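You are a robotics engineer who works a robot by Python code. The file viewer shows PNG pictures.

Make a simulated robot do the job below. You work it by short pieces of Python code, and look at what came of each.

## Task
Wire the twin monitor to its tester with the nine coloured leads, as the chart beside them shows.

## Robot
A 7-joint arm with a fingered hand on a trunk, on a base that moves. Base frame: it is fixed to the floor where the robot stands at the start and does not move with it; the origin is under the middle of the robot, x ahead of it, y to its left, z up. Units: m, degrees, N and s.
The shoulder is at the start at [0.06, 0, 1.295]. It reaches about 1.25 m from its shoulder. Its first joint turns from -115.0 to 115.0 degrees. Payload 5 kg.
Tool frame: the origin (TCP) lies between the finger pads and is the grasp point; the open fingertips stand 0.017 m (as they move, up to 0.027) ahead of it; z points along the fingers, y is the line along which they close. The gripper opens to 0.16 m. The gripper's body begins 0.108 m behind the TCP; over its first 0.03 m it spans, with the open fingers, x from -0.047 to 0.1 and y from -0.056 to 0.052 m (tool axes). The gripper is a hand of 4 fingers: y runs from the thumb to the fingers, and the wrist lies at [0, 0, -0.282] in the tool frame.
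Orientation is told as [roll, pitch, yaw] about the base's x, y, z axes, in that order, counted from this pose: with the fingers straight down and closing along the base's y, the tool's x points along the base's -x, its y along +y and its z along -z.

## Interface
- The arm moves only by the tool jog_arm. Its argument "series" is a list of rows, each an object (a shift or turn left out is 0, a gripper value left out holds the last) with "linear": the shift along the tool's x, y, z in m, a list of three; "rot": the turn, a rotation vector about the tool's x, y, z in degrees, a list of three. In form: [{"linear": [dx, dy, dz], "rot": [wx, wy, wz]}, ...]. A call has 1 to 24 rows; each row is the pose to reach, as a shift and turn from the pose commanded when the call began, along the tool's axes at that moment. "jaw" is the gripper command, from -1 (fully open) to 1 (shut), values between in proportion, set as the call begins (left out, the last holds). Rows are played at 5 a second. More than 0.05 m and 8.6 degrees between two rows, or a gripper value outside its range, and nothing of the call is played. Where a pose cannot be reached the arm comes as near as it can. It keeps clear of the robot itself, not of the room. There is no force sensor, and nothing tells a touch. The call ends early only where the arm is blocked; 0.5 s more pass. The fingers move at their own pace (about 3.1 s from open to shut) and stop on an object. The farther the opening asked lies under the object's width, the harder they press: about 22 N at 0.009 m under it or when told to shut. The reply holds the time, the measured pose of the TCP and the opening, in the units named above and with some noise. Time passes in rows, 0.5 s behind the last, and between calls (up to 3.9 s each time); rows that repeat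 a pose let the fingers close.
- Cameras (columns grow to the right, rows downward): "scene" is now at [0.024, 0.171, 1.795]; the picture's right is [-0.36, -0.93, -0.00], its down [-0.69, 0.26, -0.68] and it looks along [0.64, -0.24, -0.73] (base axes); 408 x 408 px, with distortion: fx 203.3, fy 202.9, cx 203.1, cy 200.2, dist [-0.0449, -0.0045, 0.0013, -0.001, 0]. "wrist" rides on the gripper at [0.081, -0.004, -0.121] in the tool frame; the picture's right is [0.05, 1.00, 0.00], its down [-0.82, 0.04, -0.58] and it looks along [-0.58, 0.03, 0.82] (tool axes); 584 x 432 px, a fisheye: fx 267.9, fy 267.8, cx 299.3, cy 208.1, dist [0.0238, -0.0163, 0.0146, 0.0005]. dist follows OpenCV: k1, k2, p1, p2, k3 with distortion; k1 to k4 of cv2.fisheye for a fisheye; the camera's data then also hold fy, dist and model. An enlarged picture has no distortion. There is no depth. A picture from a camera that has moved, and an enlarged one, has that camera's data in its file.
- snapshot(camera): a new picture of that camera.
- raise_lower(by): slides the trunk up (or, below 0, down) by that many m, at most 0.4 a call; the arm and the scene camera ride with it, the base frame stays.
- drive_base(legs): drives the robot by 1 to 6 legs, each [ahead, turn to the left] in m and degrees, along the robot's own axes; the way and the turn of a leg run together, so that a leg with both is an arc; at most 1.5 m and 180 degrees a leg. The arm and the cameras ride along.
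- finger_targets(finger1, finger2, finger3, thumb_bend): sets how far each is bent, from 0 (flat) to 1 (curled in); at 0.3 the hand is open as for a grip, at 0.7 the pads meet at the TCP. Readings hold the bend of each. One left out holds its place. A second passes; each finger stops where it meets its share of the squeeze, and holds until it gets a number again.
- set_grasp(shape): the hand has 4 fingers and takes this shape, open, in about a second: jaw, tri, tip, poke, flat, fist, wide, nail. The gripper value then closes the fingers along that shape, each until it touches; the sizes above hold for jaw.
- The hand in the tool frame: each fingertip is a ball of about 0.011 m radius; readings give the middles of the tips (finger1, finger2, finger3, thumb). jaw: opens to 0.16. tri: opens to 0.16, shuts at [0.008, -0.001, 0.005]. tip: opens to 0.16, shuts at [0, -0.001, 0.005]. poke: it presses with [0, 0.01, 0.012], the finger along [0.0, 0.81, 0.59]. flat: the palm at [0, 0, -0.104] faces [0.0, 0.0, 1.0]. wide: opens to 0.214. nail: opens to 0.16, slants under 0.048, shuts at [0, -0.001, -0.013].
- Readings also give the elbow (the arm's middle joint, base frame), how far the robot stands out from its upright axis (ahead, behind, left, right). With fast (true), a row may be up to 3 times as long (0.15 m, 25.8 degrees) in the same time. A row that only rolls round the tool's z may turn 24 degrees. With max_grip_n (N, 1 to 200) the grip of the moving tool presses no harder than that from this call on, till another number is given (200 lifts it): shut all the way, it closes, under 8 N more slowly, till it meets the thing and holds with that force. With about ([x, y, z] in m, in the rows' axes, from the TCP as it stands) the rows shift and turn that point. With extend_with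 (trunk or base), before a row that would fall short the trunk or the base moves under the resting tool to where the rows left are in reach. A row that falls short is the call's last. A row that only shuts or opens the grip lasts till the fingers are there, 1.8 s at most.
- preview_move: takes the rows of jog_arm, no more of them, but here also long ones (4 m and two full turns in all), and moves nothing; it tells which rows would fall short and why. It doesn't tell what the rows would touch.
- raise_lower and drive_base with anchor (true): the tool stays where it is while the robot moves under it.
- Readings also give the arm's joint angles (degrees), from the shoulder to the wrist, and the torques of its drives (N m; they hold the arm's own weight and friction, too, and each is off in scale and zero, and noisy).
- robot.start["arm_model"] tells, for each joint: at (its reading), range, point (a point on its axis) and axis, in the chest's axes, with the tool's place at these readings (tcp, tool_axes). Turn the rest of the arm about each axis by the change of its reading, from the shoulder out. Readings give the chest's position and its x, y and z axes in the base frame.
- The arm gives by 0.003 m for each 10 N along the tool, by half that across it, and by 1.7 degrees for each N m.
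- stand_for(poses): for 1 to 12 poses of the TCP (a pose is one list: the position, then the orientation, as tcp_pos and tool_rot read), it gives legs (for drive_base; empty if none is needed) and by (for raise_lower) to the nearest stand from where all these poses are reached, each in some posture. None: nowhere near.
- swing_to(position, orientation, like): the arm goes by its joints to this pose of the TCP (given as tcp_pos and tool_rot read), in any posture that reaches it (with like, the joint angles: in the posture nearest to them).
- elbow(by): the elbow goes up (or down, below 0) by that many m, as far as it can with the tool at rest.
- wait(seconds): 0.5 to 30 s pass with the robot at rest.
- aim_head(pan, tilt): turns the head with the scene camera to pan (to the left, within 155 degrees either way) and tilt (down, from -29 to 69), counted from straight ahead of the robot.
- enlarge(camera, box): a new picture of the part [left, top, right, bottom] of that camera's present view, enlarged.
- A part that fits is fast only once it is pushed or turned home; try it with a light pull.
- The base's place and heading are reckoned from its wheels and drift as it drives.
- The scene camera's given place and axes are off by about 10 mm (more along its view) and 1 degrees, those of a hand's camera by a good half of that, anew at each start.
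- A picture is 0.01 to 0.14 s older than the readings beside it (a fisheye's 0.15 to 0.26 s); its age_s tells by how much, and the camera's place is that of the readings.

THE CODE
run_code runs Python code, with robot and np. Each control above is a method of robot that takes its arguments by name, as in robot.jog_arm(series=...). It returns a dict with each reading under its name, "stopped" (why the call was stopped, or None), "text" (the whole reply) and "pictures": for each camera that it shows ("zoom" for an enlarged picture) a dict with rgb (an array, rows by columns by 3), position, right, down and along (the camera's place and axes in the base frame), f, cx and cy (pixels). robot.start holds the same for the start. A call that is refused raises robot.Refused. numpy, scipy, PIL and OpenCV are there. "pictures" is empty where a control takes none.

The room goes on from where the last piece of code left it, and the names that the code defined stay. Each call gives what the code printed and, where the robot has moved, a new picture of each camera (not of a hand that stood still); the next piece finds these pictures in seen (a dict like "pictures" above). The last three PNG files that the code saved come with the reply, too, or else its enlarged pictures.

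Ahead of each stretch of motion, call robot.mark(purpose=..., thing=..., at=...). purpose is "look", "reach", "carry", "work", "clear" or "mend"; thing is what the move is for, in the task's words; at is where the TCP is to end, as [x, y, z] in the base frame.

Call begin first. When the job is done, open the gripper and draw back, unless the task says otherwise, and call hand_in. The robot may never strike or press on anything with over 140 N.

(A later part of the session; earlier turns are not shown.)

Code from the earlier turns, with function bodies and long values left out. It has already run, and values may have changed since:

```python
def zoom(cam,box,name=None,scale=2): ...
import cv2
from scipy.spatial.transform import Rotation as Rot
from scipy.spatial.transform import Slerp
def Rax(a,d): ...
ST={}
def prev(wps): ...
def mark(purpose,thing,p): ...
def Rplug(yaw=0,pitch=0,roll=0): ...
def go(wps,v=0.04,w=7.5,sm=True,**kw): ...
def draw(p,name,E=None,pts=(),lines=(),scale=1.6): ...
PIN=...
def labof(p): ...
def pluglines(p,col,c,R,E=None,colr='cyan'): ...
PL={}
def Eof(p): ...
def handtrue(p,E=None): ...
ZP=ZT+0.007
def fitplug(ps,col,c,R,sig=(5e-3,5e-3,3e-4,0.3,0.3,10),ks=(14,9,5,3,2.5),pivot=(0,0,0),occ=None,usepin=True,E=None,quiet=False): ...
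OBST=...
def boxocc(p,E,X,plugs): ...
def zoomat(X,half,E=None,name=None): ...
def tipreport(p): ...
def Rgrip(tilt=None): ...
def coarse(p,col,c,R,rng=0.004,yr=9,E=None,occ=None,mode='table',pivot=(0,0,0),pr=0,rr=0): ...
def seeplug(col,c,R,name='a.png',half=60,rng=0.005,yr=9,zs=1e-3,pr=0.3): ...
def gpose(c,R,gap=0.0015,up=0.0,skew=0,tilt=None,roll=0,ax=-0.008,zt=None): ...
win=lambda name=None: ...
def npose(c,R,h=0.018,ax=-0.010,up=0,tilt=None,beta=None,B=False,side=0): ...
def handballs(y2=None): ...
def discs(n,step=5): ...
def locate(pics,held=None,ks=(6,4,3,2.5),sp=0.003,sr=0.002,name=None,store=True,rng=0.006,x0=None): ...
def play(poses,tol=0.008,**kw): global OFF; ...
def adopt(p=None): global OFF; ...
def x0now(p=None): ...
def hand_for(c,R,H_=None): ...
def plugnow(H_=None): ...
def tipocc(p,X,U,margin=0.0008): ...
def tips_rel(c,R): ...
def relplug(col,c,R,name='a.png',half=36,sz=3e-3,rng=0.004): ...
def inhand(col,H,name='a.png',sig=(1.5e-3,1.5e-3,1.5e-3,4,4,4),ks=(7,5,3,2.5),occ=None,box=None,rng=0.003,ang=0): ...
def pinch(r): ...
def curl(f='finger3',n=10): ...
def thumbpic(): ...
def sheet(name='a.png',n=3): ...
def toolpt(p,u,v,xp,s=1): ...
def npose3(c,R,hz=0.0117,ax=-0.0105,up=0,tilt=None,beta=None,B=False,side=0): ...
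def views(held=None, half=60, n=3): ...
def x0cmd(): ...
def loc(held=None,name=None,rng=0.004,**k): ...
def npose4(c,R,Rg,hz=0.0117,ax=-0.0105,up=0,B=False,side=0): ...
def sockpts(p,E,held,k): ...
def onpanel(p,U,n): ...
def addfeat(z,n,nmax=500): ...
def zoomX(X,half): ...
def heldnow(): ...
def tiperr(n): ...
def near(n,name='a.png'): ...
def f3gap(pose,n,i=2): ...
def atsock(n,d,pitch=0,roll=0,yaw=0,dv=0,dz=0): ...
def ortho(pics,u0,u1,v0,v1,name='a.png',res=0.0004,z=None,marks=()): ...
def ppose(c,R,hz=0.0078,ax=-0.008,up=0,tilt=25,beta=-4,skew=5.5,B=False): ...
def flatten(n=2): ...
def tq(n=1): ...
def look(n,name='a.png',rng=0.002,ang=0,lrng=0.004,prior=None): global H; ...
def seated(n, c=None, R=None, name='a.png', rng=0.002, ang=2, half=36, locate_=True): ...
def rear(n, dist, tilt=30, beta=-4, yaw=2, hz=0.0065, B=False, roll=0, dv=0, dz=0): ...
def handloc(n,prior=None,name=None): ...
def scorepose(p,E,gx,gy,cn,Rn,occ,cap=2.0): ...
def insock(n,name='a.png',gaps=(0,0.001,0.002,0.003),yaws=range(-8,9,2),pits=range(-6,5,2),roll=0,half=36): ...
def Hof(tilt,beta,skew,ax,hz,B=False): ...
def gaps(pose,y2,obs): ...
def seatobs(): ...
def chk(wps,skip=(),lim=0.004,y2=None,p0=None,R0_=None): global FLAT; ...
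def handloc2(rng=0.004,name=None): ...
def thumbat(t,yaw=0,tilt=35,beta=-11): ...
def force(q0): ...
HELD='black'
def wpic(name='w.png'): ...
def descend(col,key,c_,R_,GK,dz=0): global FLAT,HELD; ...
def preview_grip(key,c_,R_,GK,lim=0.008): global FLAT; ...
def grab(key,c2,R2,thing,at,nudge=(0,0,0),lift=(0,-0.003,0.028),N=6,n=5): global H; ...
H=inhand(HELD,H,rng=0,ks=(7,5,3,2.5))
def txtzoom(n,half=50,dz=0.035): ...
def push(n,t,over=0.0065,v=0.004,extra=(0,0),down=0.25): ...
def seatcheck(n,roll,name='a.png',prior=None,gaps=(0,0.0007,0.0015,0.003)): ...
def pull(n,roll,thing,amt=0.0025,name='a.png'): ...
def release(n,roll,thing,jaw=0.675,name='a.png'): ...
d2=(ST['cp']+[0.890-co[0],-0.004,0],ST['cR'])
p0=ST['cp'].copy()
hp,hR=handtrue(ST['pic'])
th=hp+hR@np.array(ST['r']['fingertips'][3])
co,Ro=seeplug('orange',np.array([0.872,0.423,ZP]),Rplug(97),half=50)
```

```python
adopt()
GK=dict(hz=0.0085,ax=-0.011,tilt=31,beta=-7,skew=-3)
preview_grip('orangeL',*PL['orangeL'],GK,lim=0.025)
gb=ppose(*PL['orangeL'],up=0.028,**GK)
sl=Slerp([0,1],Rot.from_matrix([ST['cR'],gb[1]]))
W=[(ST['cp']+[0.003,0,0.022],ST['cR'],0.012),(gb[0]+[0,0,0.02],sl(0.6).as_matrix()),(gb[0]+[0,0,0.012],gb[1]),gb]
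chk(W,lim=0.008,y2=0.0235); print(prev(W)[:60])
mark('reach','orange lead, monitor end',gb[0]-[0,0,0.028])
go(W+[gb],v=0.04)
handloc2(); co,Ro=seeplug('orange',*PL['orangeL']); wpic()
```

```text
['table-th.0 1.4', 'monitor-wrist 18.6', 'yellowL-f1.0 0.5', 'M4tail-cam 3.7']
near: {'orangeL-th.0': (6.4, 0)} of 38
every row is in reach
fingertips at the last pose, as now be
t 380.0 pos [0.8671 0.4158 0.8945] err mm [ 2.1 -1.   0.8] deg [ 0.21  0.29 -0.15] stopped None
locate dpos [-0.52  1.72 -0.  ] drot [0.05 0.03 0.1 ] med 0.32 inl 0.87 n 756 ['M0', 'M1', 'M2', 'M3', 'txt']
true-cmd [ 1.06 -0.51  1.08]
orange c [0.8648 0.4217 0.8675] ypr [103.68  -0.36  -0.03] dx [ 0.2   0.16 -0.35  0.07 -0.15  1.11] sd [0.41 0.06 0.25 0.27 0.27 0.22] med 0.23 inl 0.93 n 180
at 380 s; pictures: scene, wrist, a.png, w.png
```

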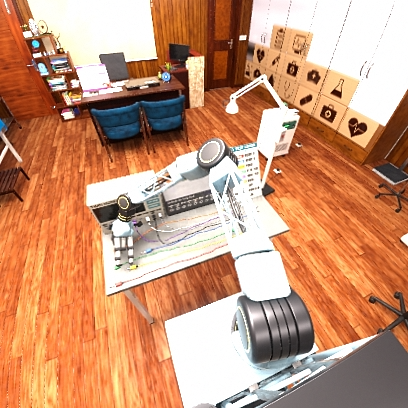

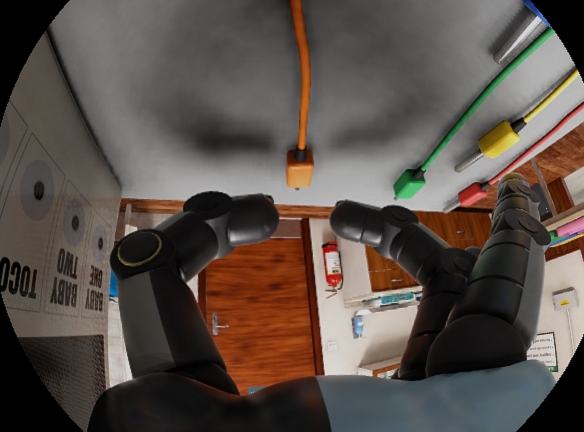

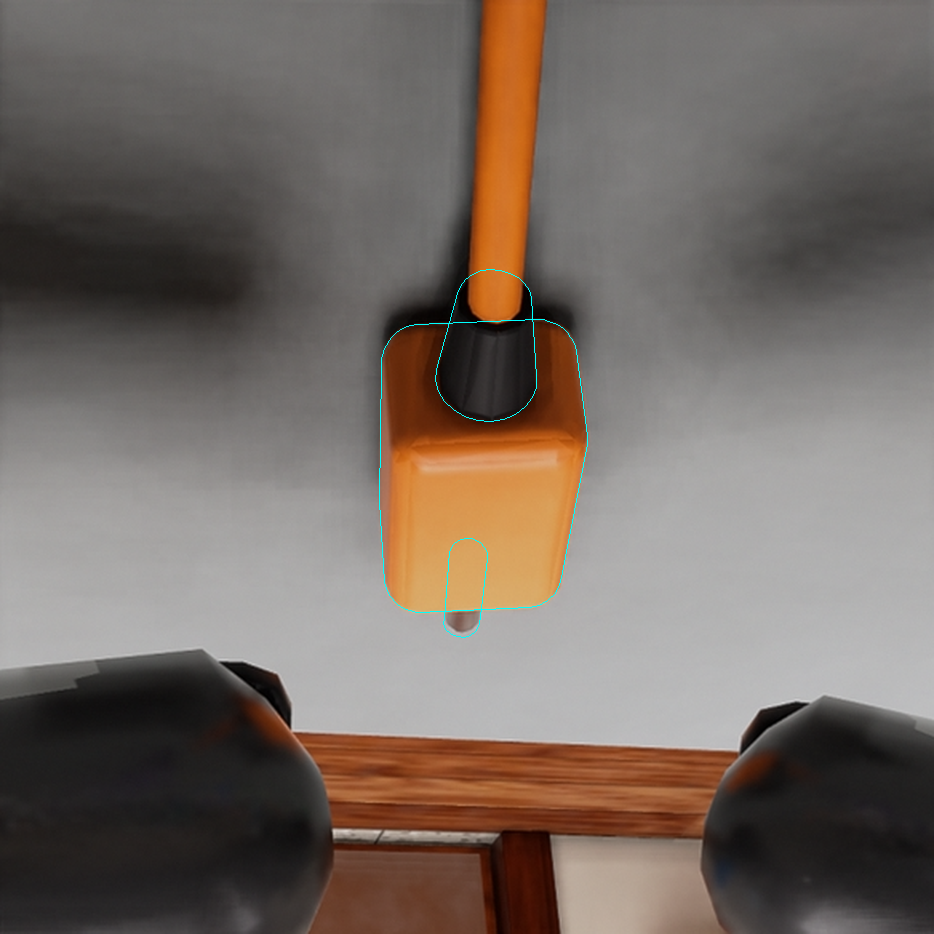

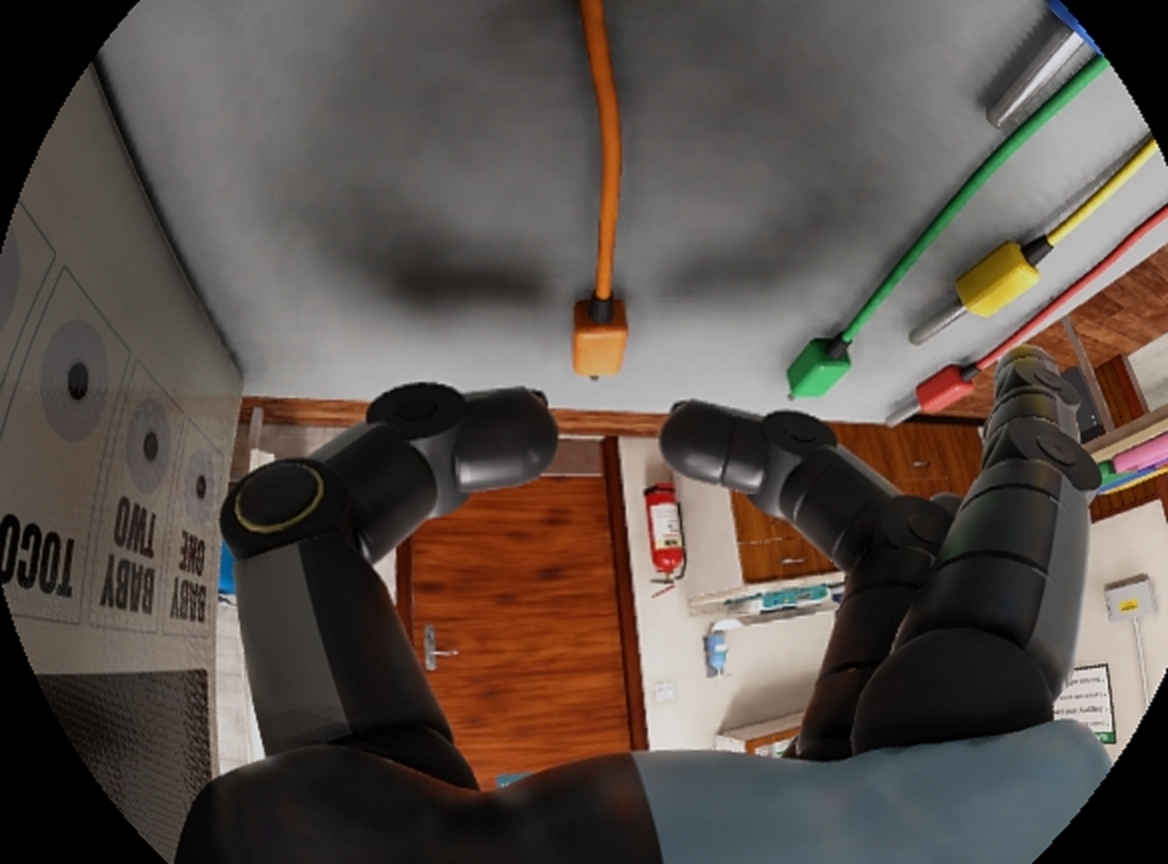

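```python
PL['orangeL']=(np.array([co[0],co[1],ZP]),Ro)
c_,R_=seeplug('yellow',*PL['yellowL'],name='b.png',half=45); PL['yellowL']=(np.array([c_[0],c_[1],ZP]),R_)
for tilt,beta,sk in ((31,-7,-3),(31,-8,-2),(33,-8,-2),(33,-8,-1),(35,-9,-2)):
    GK=dict(hz=0.0085,ax=-0.011,tilt=tilt,beta=beta,skew=sk); preview_grip('orangeL',*PL['orangeL'],GK,lim=0.025)
zoom('scene',[85,170,215,300],'a.png',1.6); pass
```

```text
yellow c [0.7436 0.3445 0.8682] ypr [87.15  0.17  0.03] dx [ 1.67  0.6   0.36  0.01 -0.   -9.42] sd [0.49 0.76 0.42 0.3  0.3  0.85] med 0.41 inl 0.69 n 265
['table-th.0 1.4', 'monitor-wrist 16.7', 'yellowL-f1.0 -10.0', 'M4tail-cam 2.3']
['table-th.0 1.0', 'monitor-wrist 9.9', 'yellowL-f1.0 -7.6', 'M4tail-cam 0.4']
['table-th.0 1.1', 'monitor-wrist 8.4', 'yellowL-f1.0 -8.5', 'M4tail-cam 1.2']
['table-th.0 1.1', 'monitor-wrist 6.0', 'yellowL-f1.0 -7.7', 'M4-cam 24.6', 'M4tail-cam 0.2']
['table-th.0 0.7', 'monitor-wrist 2.3', 'yellowL-f1.0 -7.7', 'M4-cam 24.8', 'M4tail-cam 2.6']
at 380 s; pictures: b.png, a.png
```

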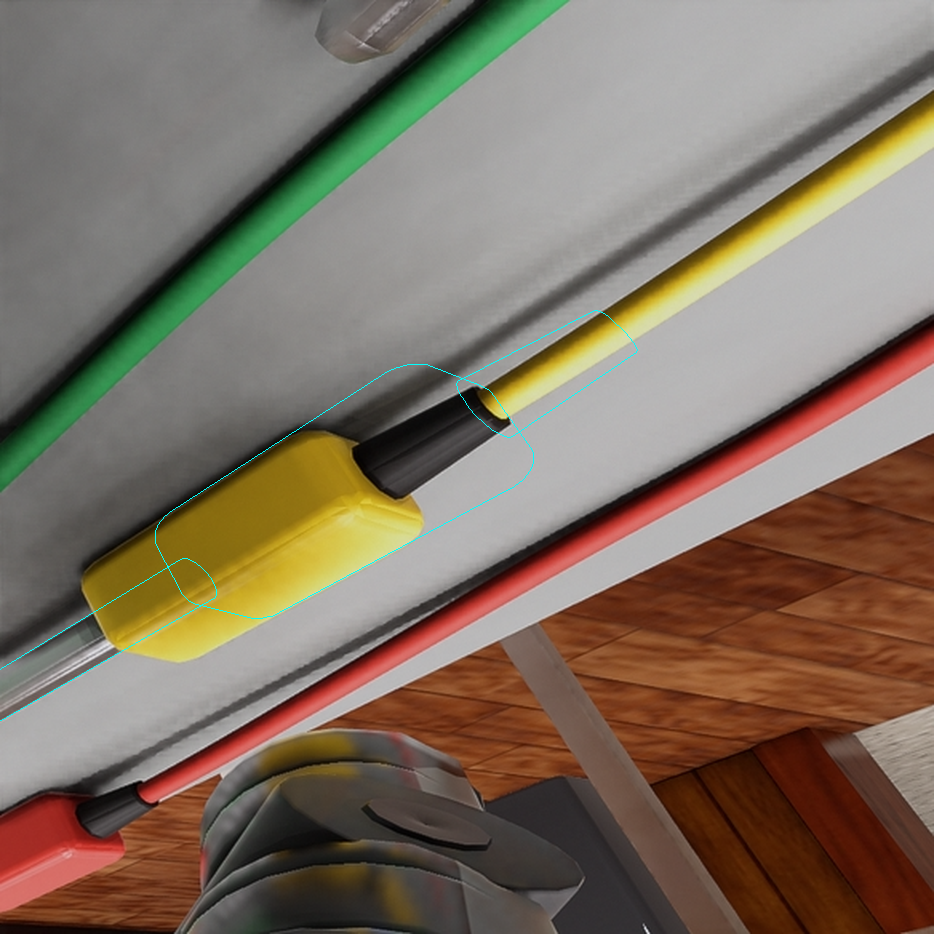

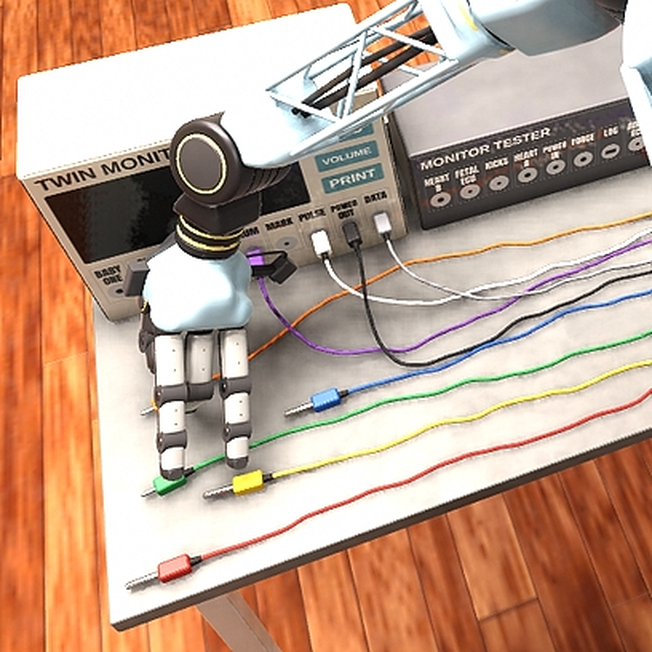

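```python
z=zoomat(np.array([[0.74,0.353,ZP]]),55)
c_,R_=seeplug('yellow',np.array([0.740,0.354,ZP]),Rplug(87),name='b.png',half=55,rng=0.007); PL['yellowL']=(np.array([c_[0],c_[1],ZP]),R_)
for tilt,beta,sk in ((31,-7,-3),(31,-8,-2),(31,-10,-2),(28,-10,-2),(31,-11,-2),(31,-8,3)):
    GK=dict(hz=0.0085,ax=-0.011,tilt=tilt,beta=beta,skew=sk); preview_grip('orangeL',*PL['orangeL'],GK,lim=0.025)
g=ppose(*PL['orangeL'],**dict(GK,skew=-2)); print(g[0]+g[1]@np.array([0.03,0.125,-0.0142]))
```

```text
yellow c [0.7434 0.3541 0.8678] ypr [86.99  0.07  0.06] dx [ 0.11 -0.03  0.01  0.06  0.07 -0.01] sd [0.23 0.58 0.3  0.29 0.28 0.71] med 0.17 inl 0.95 n 227
['table-th.0 1.4', 'monitor-wrist 16.7', 'yellowL-f1.0 -9.7', 'M4tail-cam 2.3']
['table-th.0 1.0', 'monitor-wrist 9.9', 'yellowL-f1.0 -7.2', 'M4tail-cam 0.4']
['table-th.0 0.3', 'monitor-wrist 1.0', 'yellowL-f1.0 -3.4', 'M4-cam 23.3', 'M4tail-cam -1.1']
['table-th.0 0.2', 'monitor-wrist 3.4', 'yellowL-f1.0 -1.7', 'M4-cam 23.6', 'M4tail-cam 0.2']
['table-th.0 -0.0', 'monitor-wrist -3.5', 'yellowL-f1.0 -1.5', 'M4-cam 21.6', 'M4tail-cam -1.8']
['table-th.0 1.0', 'monitor-wrist -0.9', 'yellowL-f1.0 -2.2', 'M4-cam 15.5', 'M4tail-cam -4.8']
[0.7527 0.3508 0.877 ]
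at 380 s; pictures: b.png
```

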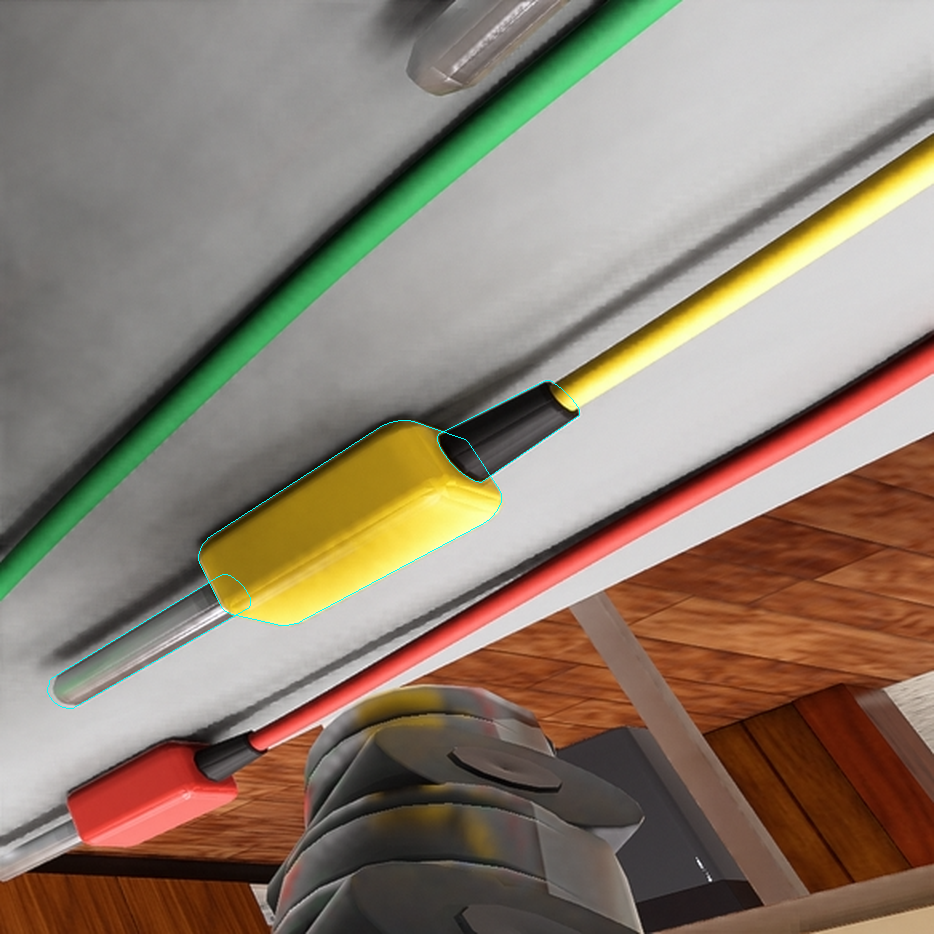

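```python
GK=dict(hz=0.009,ax=-0.0105,tilt=24,beta=-10,skew=-2.5); preview_grip('orangeL',*PL['orangeL'],GK,lim=0.025)
c2,R2,m=descend('orange','orangeL',co,Ro,GK); wpic()
```

```text
['table-th.0 0.7', 'monitor-wrist 8.3', 'yellowL-f1.0 0.8', 'M4tail-cam 6.6']
t 381.0 pos [0.8633 0.4166 0.8648] err mm [ 0.1  0.9 -0.5] deg [-0.14 -0.48  0.02] stopped None
orange c [0.8662 0.4198 0.8673] ypr [103.72  -0.09  -0.28] dx [-1.66 -0.18  0.99 -0.26  0.27  0.04] sd [0.23 0.04 0.14 0.26 0.23 0.12] med 0.36 inl 0.97 n 311
tips in plug: f2 [-10.1  25.7  11.9] th [ -9.3 -25.    6.2] mid [-9.7  0.4  9. ] f1 [-41.5 125.3  18.9]
at 381 s; pictures: scene, wrist, a.png, w.png
```

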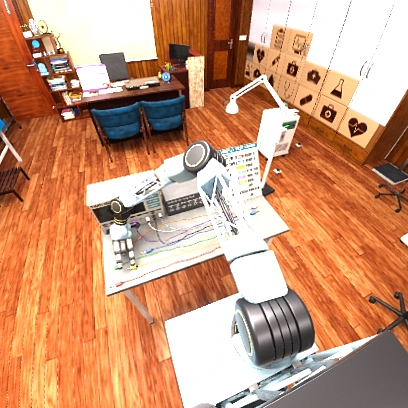

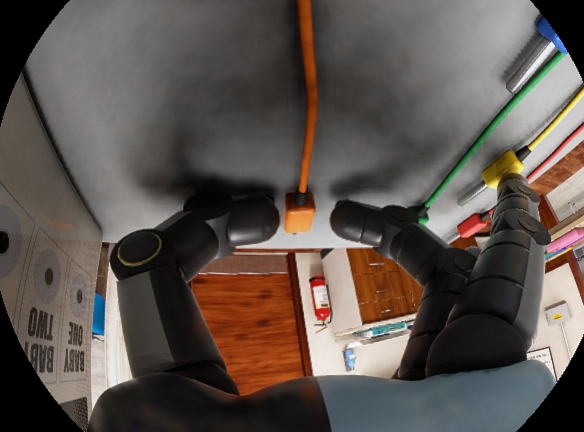

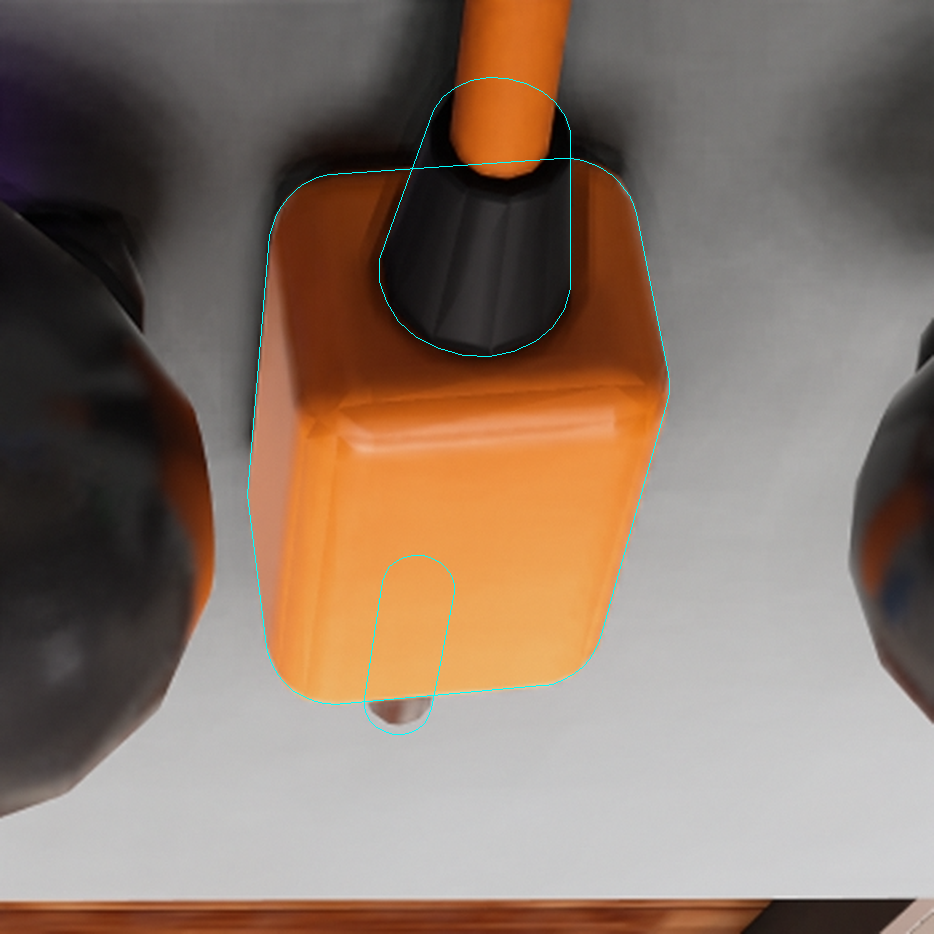

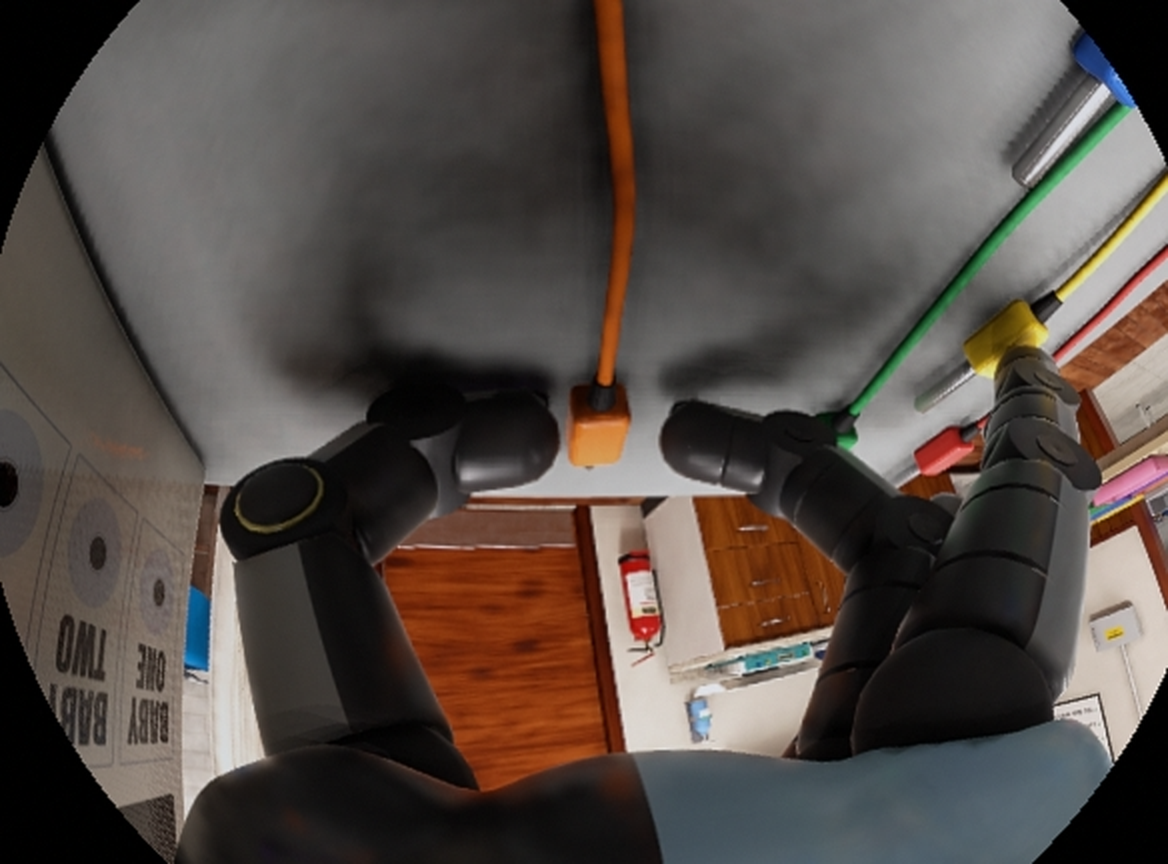

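```python
grab('orangeL',c2,R2,'orange lead, monitor end',atsock('M5',0.025)[0],nudge=(-0.0008,-0.0005,0),lift=(-0.003,-0.004,0.03))
FLAT=True; ob={k:v for k,v in seatobs().items() if k[:2] in('M4','M6')}
for roll in (-7,-10,-13):
    for d in (-0.007,-0.014):
        hp=hand_for(*atsock('M5',d,roll=roll,yaw=1,pitch=0))
        print(roll,d,gaps(hp,None,ob|{'mon':OBST['monitor']}))
FLAT=None
```

```text
t 383.3 pos [0.8639 0.4135 0.8665] err mm [ 0.  -1.5  1.2] deg [-0.72  0.38  0.29] stopped None
t 383.3 [0.12, 0.73, 0.14, 0.57] [[31.1, 114.0, -7.5], [0.1, 15.0, -12.4], [-30.6, 109.7, -2.6], [-0.1, -20.4, -14.8]] 0.0106
t 384.5 pos [0.8594 0.4108 0.8952] err mm [-1.5 -0.2 -0.1] deg [-0.14 -0.53 -0.07] stopped None
t 384.5 [0.17, 0.72, 0.17, 0.57] [[29.5, 106.8, -1.6], [-0.5, 14.5, -11.4], [-30.1, 106.5, -0.9], [-0.1, -20.4, -14.8]] 0.01
orange c [0.8611 0.4161 0.8974] ypr [103.42  -0.01  -2.64] dx [ 1.27  0.25 -0.66  3.69  0.09 -0.2 ] sd [0.54 0.15 0.3  0.45 0.43 0.26] med 0.37 inl 0.94 n 142
tips in plug [[-11.2, 14.7, 11.0], [-11.9, -20.2, 7.0]] H [-7.06 -2.36  0.2 ] tilt 24.1 change mm [ 1.51  0.21 -0.23] deg [-2.31  0.08 -0.2 ]
-7 -0.007 M6 th.0  -2.5 | M6tail th.0  -1.0 | M4 f2.0   2.6 | M4tail f2.0   3.8 | mon f3.0   2.2
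-7 -0.014 M6 th.0  -5.5 | M6tail th.0  -0.6 | M4 f2.0  -0.6 | M4tail f2.0   3.8 | mon f3.0  -4.8
-10 -0.007 M6 th.0  -1.3 | M6tail th.0   0.7 | M4 f2.0   1.5 | M4tail f2.0   2.2 | mon f3.0   2.2
-10 -0.014 M6 th.0  -4.0 | M6tail th.0   1.0 | M4 f2.0  -2.1 | M4tail f2.0   2.1 | mon f3.0  -4.8
-13 -0.007 M6 th.0  -0.0 | M6tail th.0   2.4 | M4 f2.0   0.4 | M4tail f2.0   0.4 | mon f3.0   2.3
-13 -0.014 M6 th.0  -2.4 | M6tail th.0   2.7 | M4 f2.0  -3.5 | M4tail f2.0   0.3 | mon f3.0  -4.7
at 385 s; pictures: scene, wrist, a.png
```

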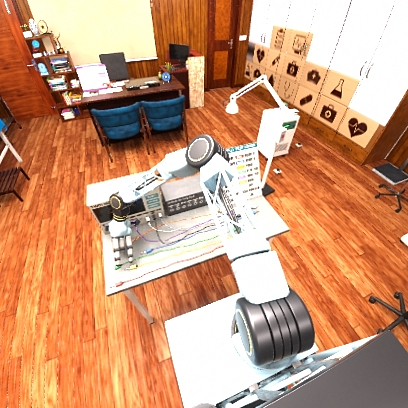

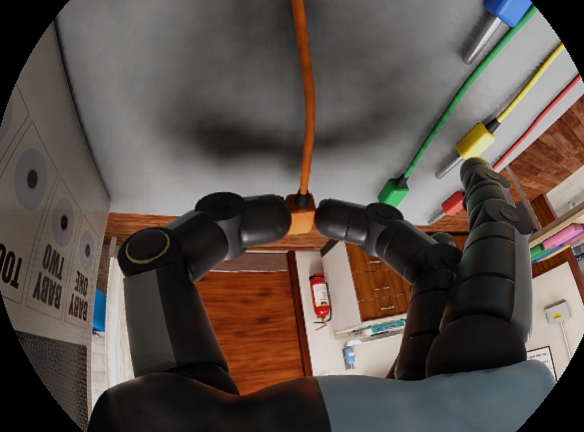

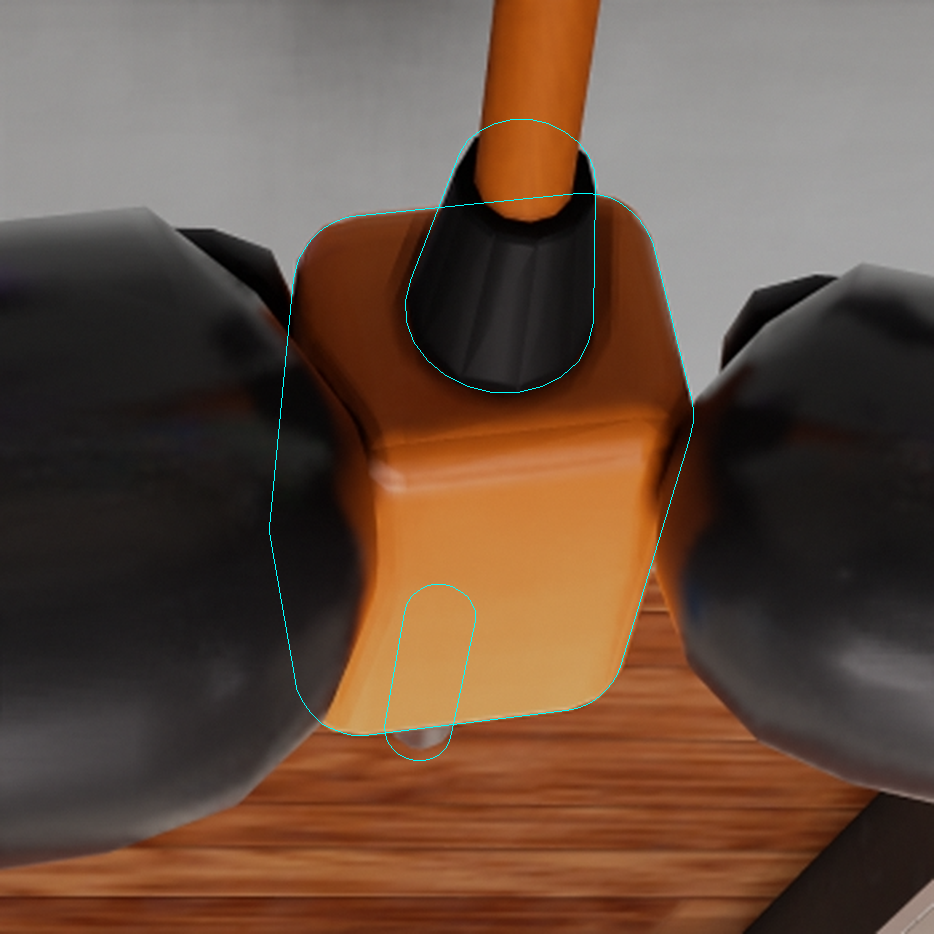

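```python
KW=dict(roll=-11.5,yaw=1,pitch=0)
tgt=hand_for(*atsock('M5',0.018,**KW))
sl=Slerp([0,1],Rot.from_matrix([ST['cR'],tgt[1]]))
W=[(np.array([0.865,0.37,0.945]),sl(0.4).as_matrix()),(np.array([0.895,0.30,0.955]),sl(0.8).as_matrix()),(tgt[0]+[-0.008,0.003,0.022],tgt[1]),(tgt[0],tgt[1],0.012)]
chk(W,skip=('table',),lim=0.008)
go(W+[tgt],v=0.03,jaw=1,max_grip_n=200)
flatten()
t=look('M5'); wpic()
```

```text
near: {'M6tail-th.0': (2.7, 38), 'M4tail-f2.0': (1.6, 38)} of 39
t 388.7 pos [0.9377 0.2693 0.9085] err mm [-0.5  0.8 -1.2] deg [-0.3  -0.26  0.2 ] stopped None
t 390.6 [0.01, 0.73, 0.03, 0.58] [[30.1, 125.7, -15.9], [0.3, 14.0, -12.5], [-30.2, 123.2, -15.4], [0.2, -18.1, -13.7]] 0.1319
locate dpos [-1.1   0.    0.44] drot [ 0.11 -0.02  0.01] med 0.31 inl 0.96 n 1170 ['M1', 'M4', 'M5', 'M6', 'txt']
true-cmd [-0.88 -0.56 -0.97]
orange c [0.9445 0.2658 0.909 ] ypr [ -0.84  -1.92 -11.27] dx [ 1.45  0.22 -0.8   0.38 -1.18 -2.52] sd [0.7  0.29 0.43 1.31 0.73 1.25] med 0.86 inl 0.65 n 124
tips in plug [[-13.2, 13.1, 14.2], [-11.3, -18.5, 9.3]] H [-6.45 -2.5   2.7 ] tilt 22.5 change mm [ 0.47  0.37 -2.51] deg [ 0.38 -1.18 -2.52]
finger gap 27.9
tip rel. hole mm [-18.41  -1.64  -2.52] ypr [ -1.01  -1.92 -11.27]
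at 391 s; pictures: scene, wrist, a.png, w.png
```

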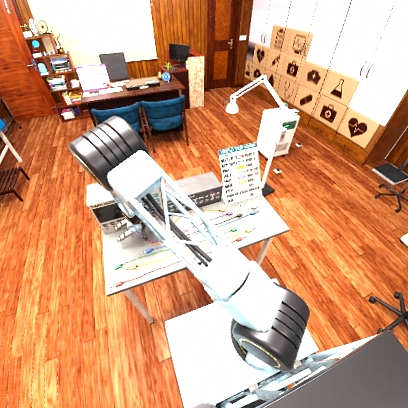

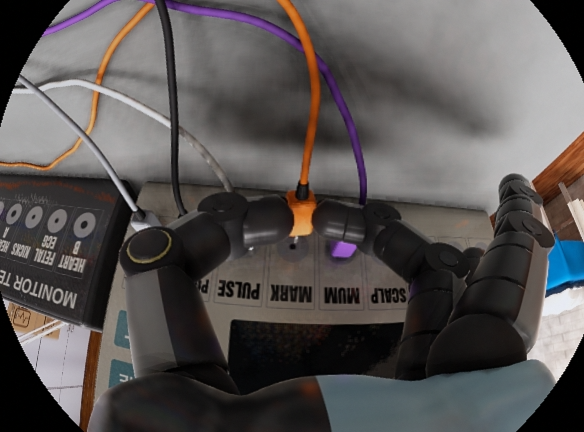

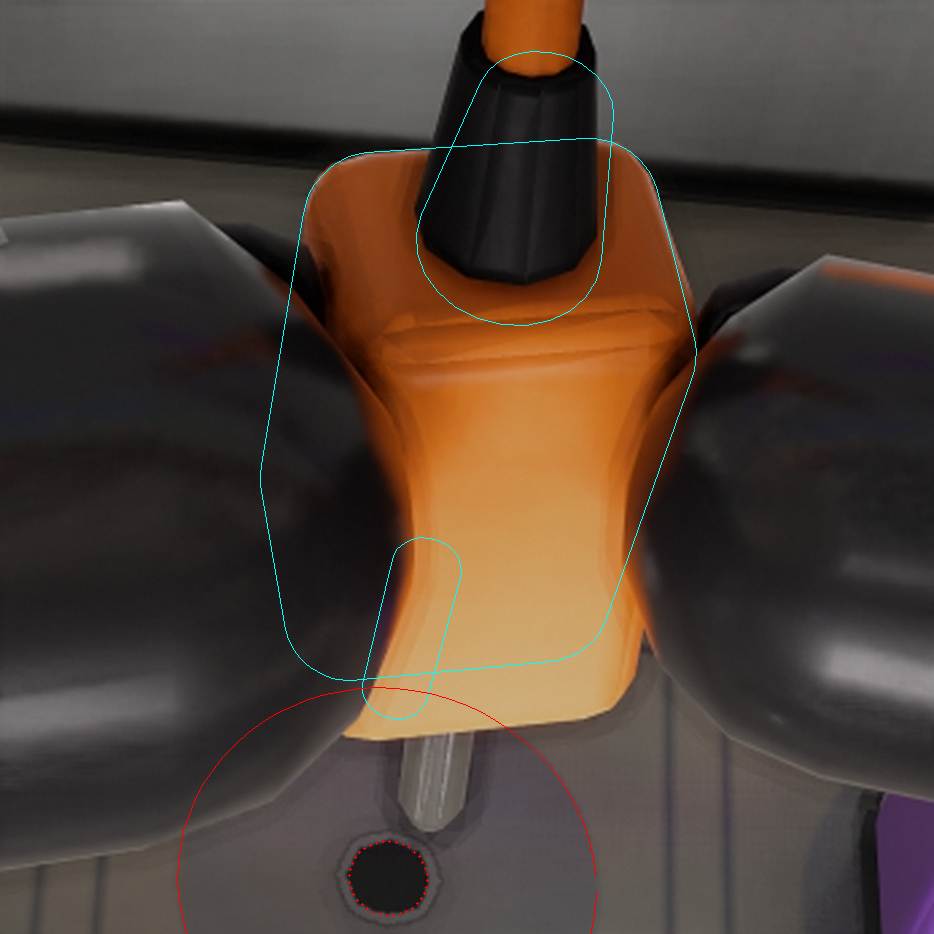

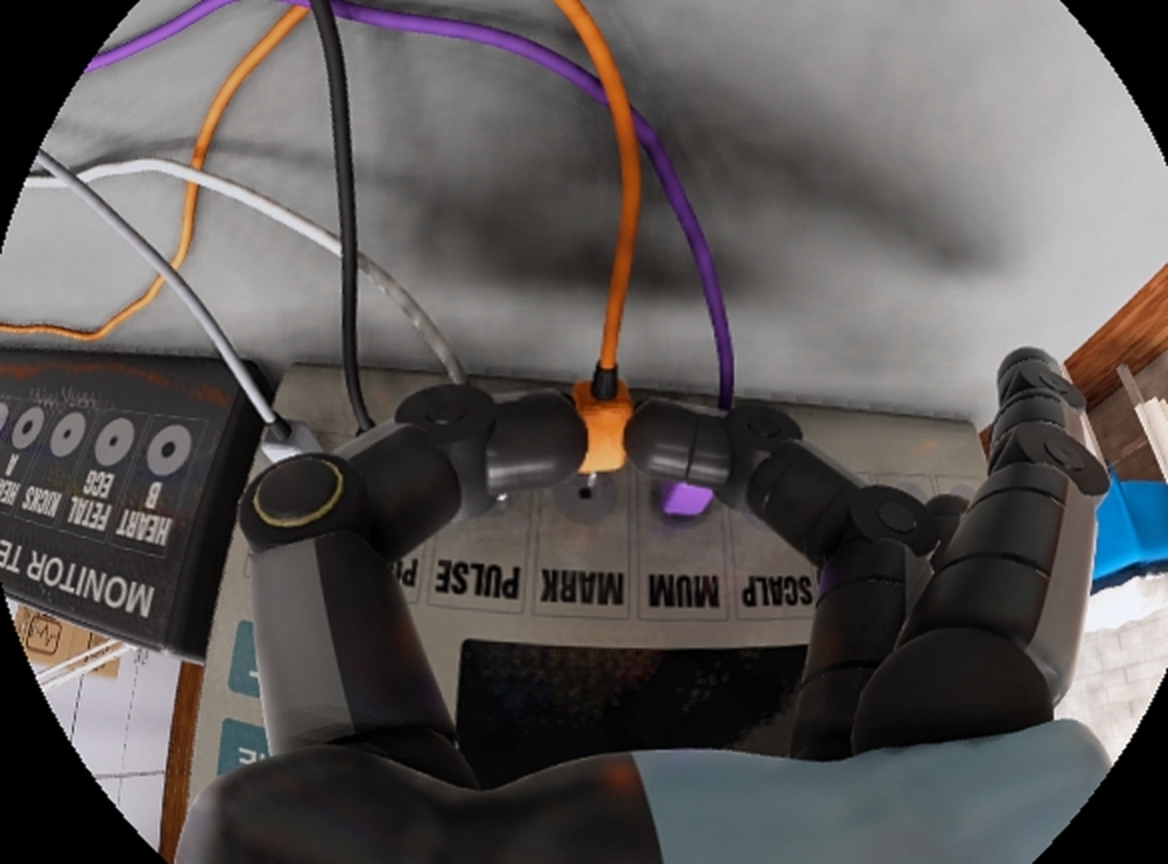

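```python
def refit(pits=(0,),yaws=(0,),name='a.png',half=40,rng=0.003,usepin=True):
    global H
    hp,hR=handtrue(ST['pic']); c_,R_=plugnow()
    z=zoomat((c_+R_[:,0]*PIN[HELD][0]*0.3)[None],half,E=Eof(ST['pic'])); E=Eof(z); lab=cv2.GaussianBlur(labof(z),(0,0),2.5)
    gx=cv2.Sobel(lab,cv2.CV_32F,1,0)/8; gy=cv2.Sobel(lab,cv2.CV_32F,0,1)/8; best=[]
    for p_ in pits:
        for y_ in yaws:
            Rn=R_@Rax('z',y_)@Rax('y',p_)
            for dy in np.arange(-0.0015,0.0016,0.0005):
                for dz in np.arange(-rng,rng+1e-5,0.0005):
                    cn=c_+R_@np.array([0,dy,dz]); best.append((scorepose(z,E,gx,gy,cn,Rn,tipocc,1.2),cn,Rn))
    _,cn,Rn=max(best,key=lambda b:b[0])
    c1,R1=fitplug(z,HELD,cn,Rn,sig=(2e-3,1.5e-3,1.5e-3,4,4,4),ks=(9,6,4,3,2.5),usepin=usepin,occ=tipocc,E=E)
    H=((c1-hp)@hR,hR.T@R1); ST['z']=z; ax=H[1][:,0]; print('tilt %.1f'%np.degrees(np.arctan2(ax[2],abs(ax[0])))); tips_rel(c1,R1)
    if name: draw(z,name,E=E,lines=pluglines(z,HELD,c1,R1,E=E))
refit(pits=range(-16,-3,2),yaws=(0,3,6)); tiperr('M5')
```

```text
orange c [0.9445 0.2664 0.9103] ypr [  1.98 -14.28 -11.52] dx [ 0.04  0.29 -0.08  0.18 -0.66  0.29] sd [0.44 0.15 0.43 0.63 0.71 0.27] med 0.30 inl 0.88 n 165
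tilt 10.1
tips in plug: f2 [-10.   13.   15.3] th [ -9.4 -18.7  10.2] mid [-9.7 -2.9 12.8] f1 [-42.4 122.2  35.4]
tip rel. hole mm [-19.25   0.27   4.79] ypr [  1.81 -14.28 -11.52]
at 391 s; pictures: a.png
```

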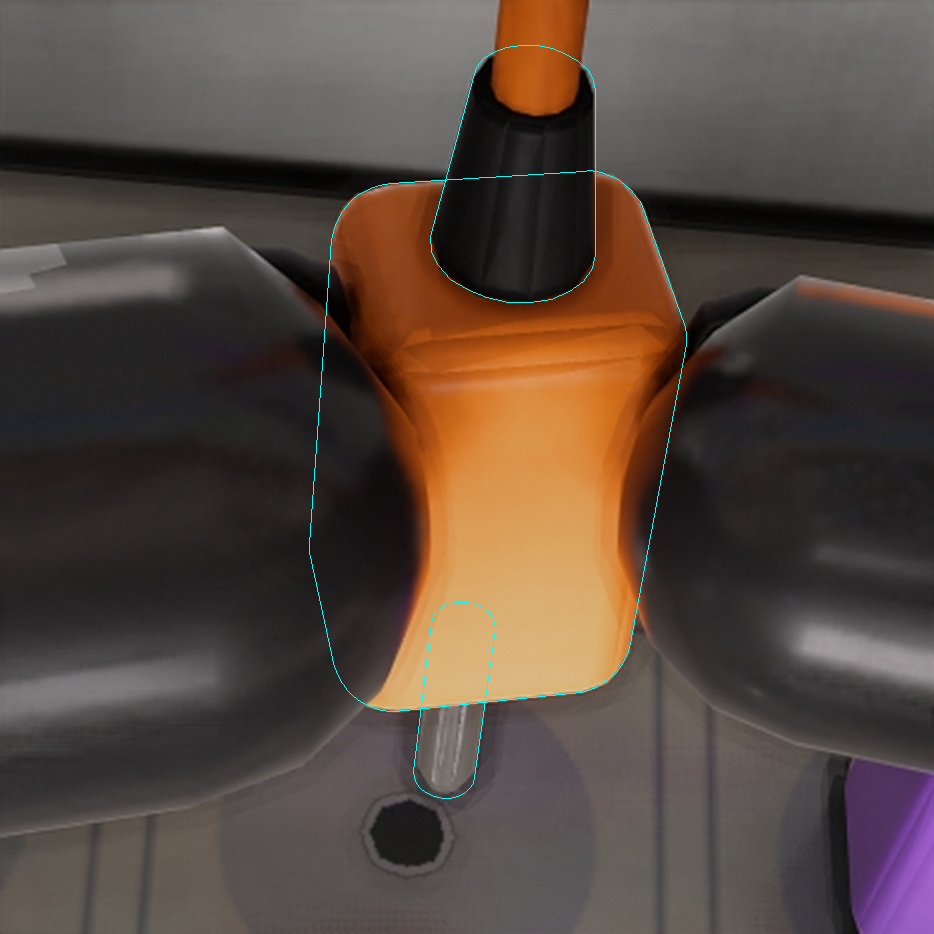

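```python
adopt()
def Hpitch(H_,a,piv=(-0.009,0,0.005)):
    piv=np.array(piv); Rn=H_[1]@Rax('y',a); return (H_[0]+H_[1]@piv-Rn@piv,Rn)
ro=-13
steps=[(0.0025,-7,0),(-0.0025,-7,0),(-0.0045,-4,7),(-0.007,-1,14),(-0.0085,0,18)]
FLAT=True; PS=[]
for d,pit,a in steps:
    hp=hand_for(*atsock('M5',d,roll=ro,yaw=1.0,pitch=pit),H_=Hpitch(H,a)); PS.append(hp)
    print(d,pit,a,gaps(hp,None,ob|{'mon':OBST['monitor']}),Rot.from_matrix(hp[1]).as_euler('ZYX',degrees=True).round(1))
FLAT=None
```

```text
0.0025 -7 0 M6 th.0   6.1 | M6tail th.0   3.4 | M4 f2.0   6.6 | M4tail f2.0   0.3 | mon f3.0   7.5 [-177.2   17.1 -178.2]
-0.0025 -7 0 M6 th.0   2.5 | M6tail th.0   3.2 | M4 f2.0   2.4 | M4tail f2.0   0.2 | mon f3.0   2.5 [-177.2   17.1 -178.2]
-0.0045 -4 7 M6 th.0   2.8 | M6tail th.0   4.7 | M4 f2.0   2.8 | M4tail f2.0   1.7 | mon f3.0   5.0 [-175.6   20.9 -177.8]
-0.007 -1 14 M6 th.0   3.0 | M6tail th.0   6.2 | M4 f2.0   2.9 | M4tail f2.0   3.1 | mon f3.0   6.9 [-173.8   24.7 -177.5]
-0.0085 0 18 M6 th.0   3.0 | M6tail th.0   6.6 | M4 f2.0   2.7 | M4tail f2.0   3.4 | mon f3.0   8.2 [-172.8   27.6 -177.1]
at 391 s; pictures: none, as the robot has not moved
```

```python
def Hpitch(H_,a,piv=(-0.009,0,0.005)):
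    P=pinch(ST['r']); ax=(P[0]-P[1])/np.linalg.norm(P[0]-P[1]); ax=ax*np.sign(ax@H_[1][:,1])
    piv=np.array(piv); Rn=Rot.from_rotvec(np.radians(a)*ax).as_matrix()@H_[1]; return (H_[0]+H_[1]@piv-Rn@piv,Rn)
ro=-12.5
tgt=hand_for(*atsock('M5',0.0025,roll=ro,yaw=1.0,pitch=-7))
mark('work','orange lead into MARK socket of the monitor',hand_for(*atsock('M5',-0.008,roll=ro))[0])
go([tgt,tgt],v=0.009,sm=False)
t=look('M5',rng=0,name=None); refit(rng=0.001); t=tiperr('M5')
z=ST['z']; draw(z,'a.png',E=Eof(z),lines=pluglines(z,HELD,*plugnow(),E=Eof(z)),pts=[(discs('M5')[-1][0],'red')])
```

```text
t 391.6 pos [0.9523 0.2687 0.9109] err mm [-1.   0.5  2.5] deg [ 0.02  0.01 -0.22] stopped None
locate dpos [-1.66 -0.24 -0.37] drot [0.02 0.01 0.07] med 0.27 inl 0.98 n 905 ['M1', 'M2', 'M4', 'M5', 'M6', 'txt']
true-cmd [-1.62  0.27  1.63]
orange c [0.9592 0.2669 0.9104] ypr [  1.25  -8.07 -11.92] dx [ 0.19  0.17 -0.21  0.57 -1.11  0.  ] sd [0.38 0.13 0.38 0.58 0.64 0.29] med 0.30 inl 0.98 n 137
tips in plug [[-9.9, 12.9, 15.6], [-9.4, -18.8, 10.8]] H [-7.2  -1.82  1.75] tilt 9.0 change mm [ 0.19  0.17 -0.21] deg [ 0.57 -1.11  0.  ]
finger gap 8.1
tip rel. hole mm [-3.97  0.42  1.93] ypr [  1.09  -8.07 -11.92]
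orange c [0.9592 0.2669 0.9104] ypr [  1.27  -8.08 -11.94] dx [ 0.06 -0.01 -0.57 -0.02 -0.02  0.01] sd [0.41 0.13 0.43 0.64 0.71 0.26] med 0.31 inl 0.89 n 168
tilt 9.0
tips in plug: f2 [-10.   12.9  15.7] th [ -9.5 -18.8  10.8] mid [-9.7 -2.9 13.3] f1 [-42.  122.3  35.3]
tip rel. hole mm [-3.91  0.41  1.88] ypr [  1.1   -8.08 -11.94]
at 392 s; pictures: scene, wrist, a.png
```

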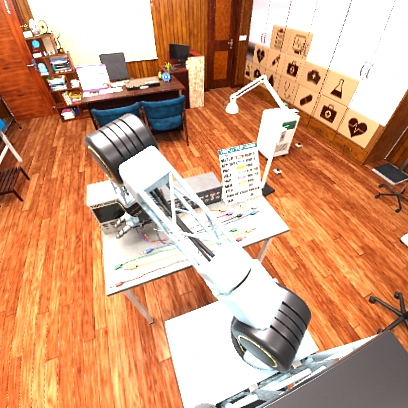

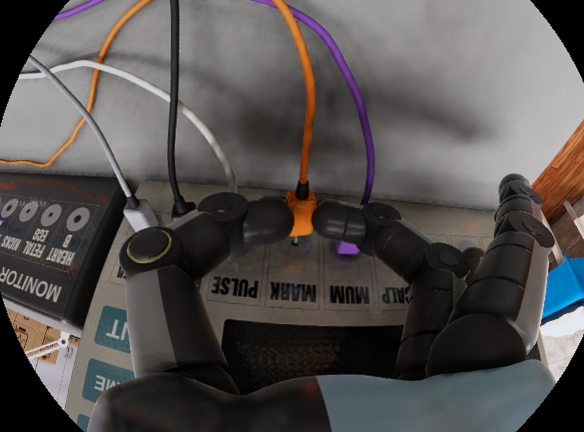

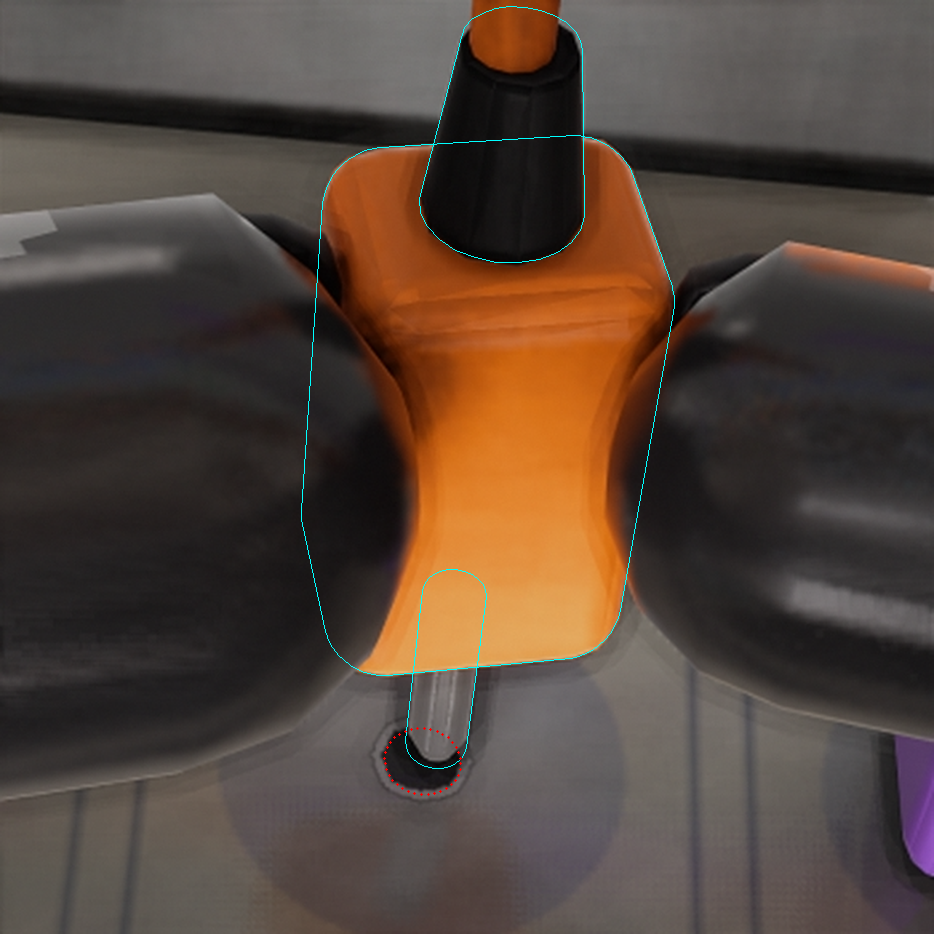

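```python
adopt()
tgt=(ST['cp']+np.array([0.0032,-0.0004,-0.0019]),ST['cR'])
go([tgt,tgt],sm=False)
t=look('M5',rng=0,name=None); refit(rng=0.0005,name=None); t=tiperr('M5')
z=ST['z']; draw(z,'a.png',E=Eof(z),lines=pluglines(z,HELD,*plugnow(),E=Eof(z))[:1],pts=[(discs('M5')[-1][0],'red')])
```

```text
t 392.2 pos [0.9554 0.2665 0.9079] err mm [ 0.4 -1.5 -0.1] deg [-0.03  0.   -0.1 ] stopped None
locate dpos [-1.52  1.09  0.  ] drot [ 0.06 -0.01  0.01] med 0.32 inl 0.98 n 882 ['M1', 'M2', 'M4', 'M5', 'txt']
true-cmd [ 0.62 -0.23  0.31]
orange c [0.963  0.2662 0.9089] ypr [  1.2   -7.95 -11.88] dx [-0.05  0.    0.07  0.03  0.13  0.06] sd [0.37 0.13 0.38 0.57 0.63 0.29] med 0.26 inl 0.96 n 137
tips in plug [[-10.0, 13.0, 15.6], [-9.5, -18.8, 10.7]] H [-7.21 -1.83  1.75] tilt 9.2 change mm [-0.05  0.    0.07] deg [0.03 0.13 0.06]
finger gap 4.1
tip rel. hole mm [-0.14 -0.26  0.29] ypr [  1.04  -7.95 -11.88]
orange c [0.9631 0.2662 0.9088] ypr [  1.15  -7.87 -11.94] dx [ 0.04 -0.01  0.46 -0.07  0.09 -0.04] sd [0.41 0.13 0.42 0.64 0.7  0.26] med 0.28 inl 0.86 n 169
tilt 9.2
tips in plug: f2 [-10.   13.   15.6] th [ -9.5 -18.8  10.7] mid [-9.8 -2.9 13.2] f1 [-42.  122.3  35.2]
tip rel. hole mm [-0.09 -0.31  0.22] ypr [  0.98  -7.87 -11.94]
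at 392 s; pictures: scene, wrist, a.png
```

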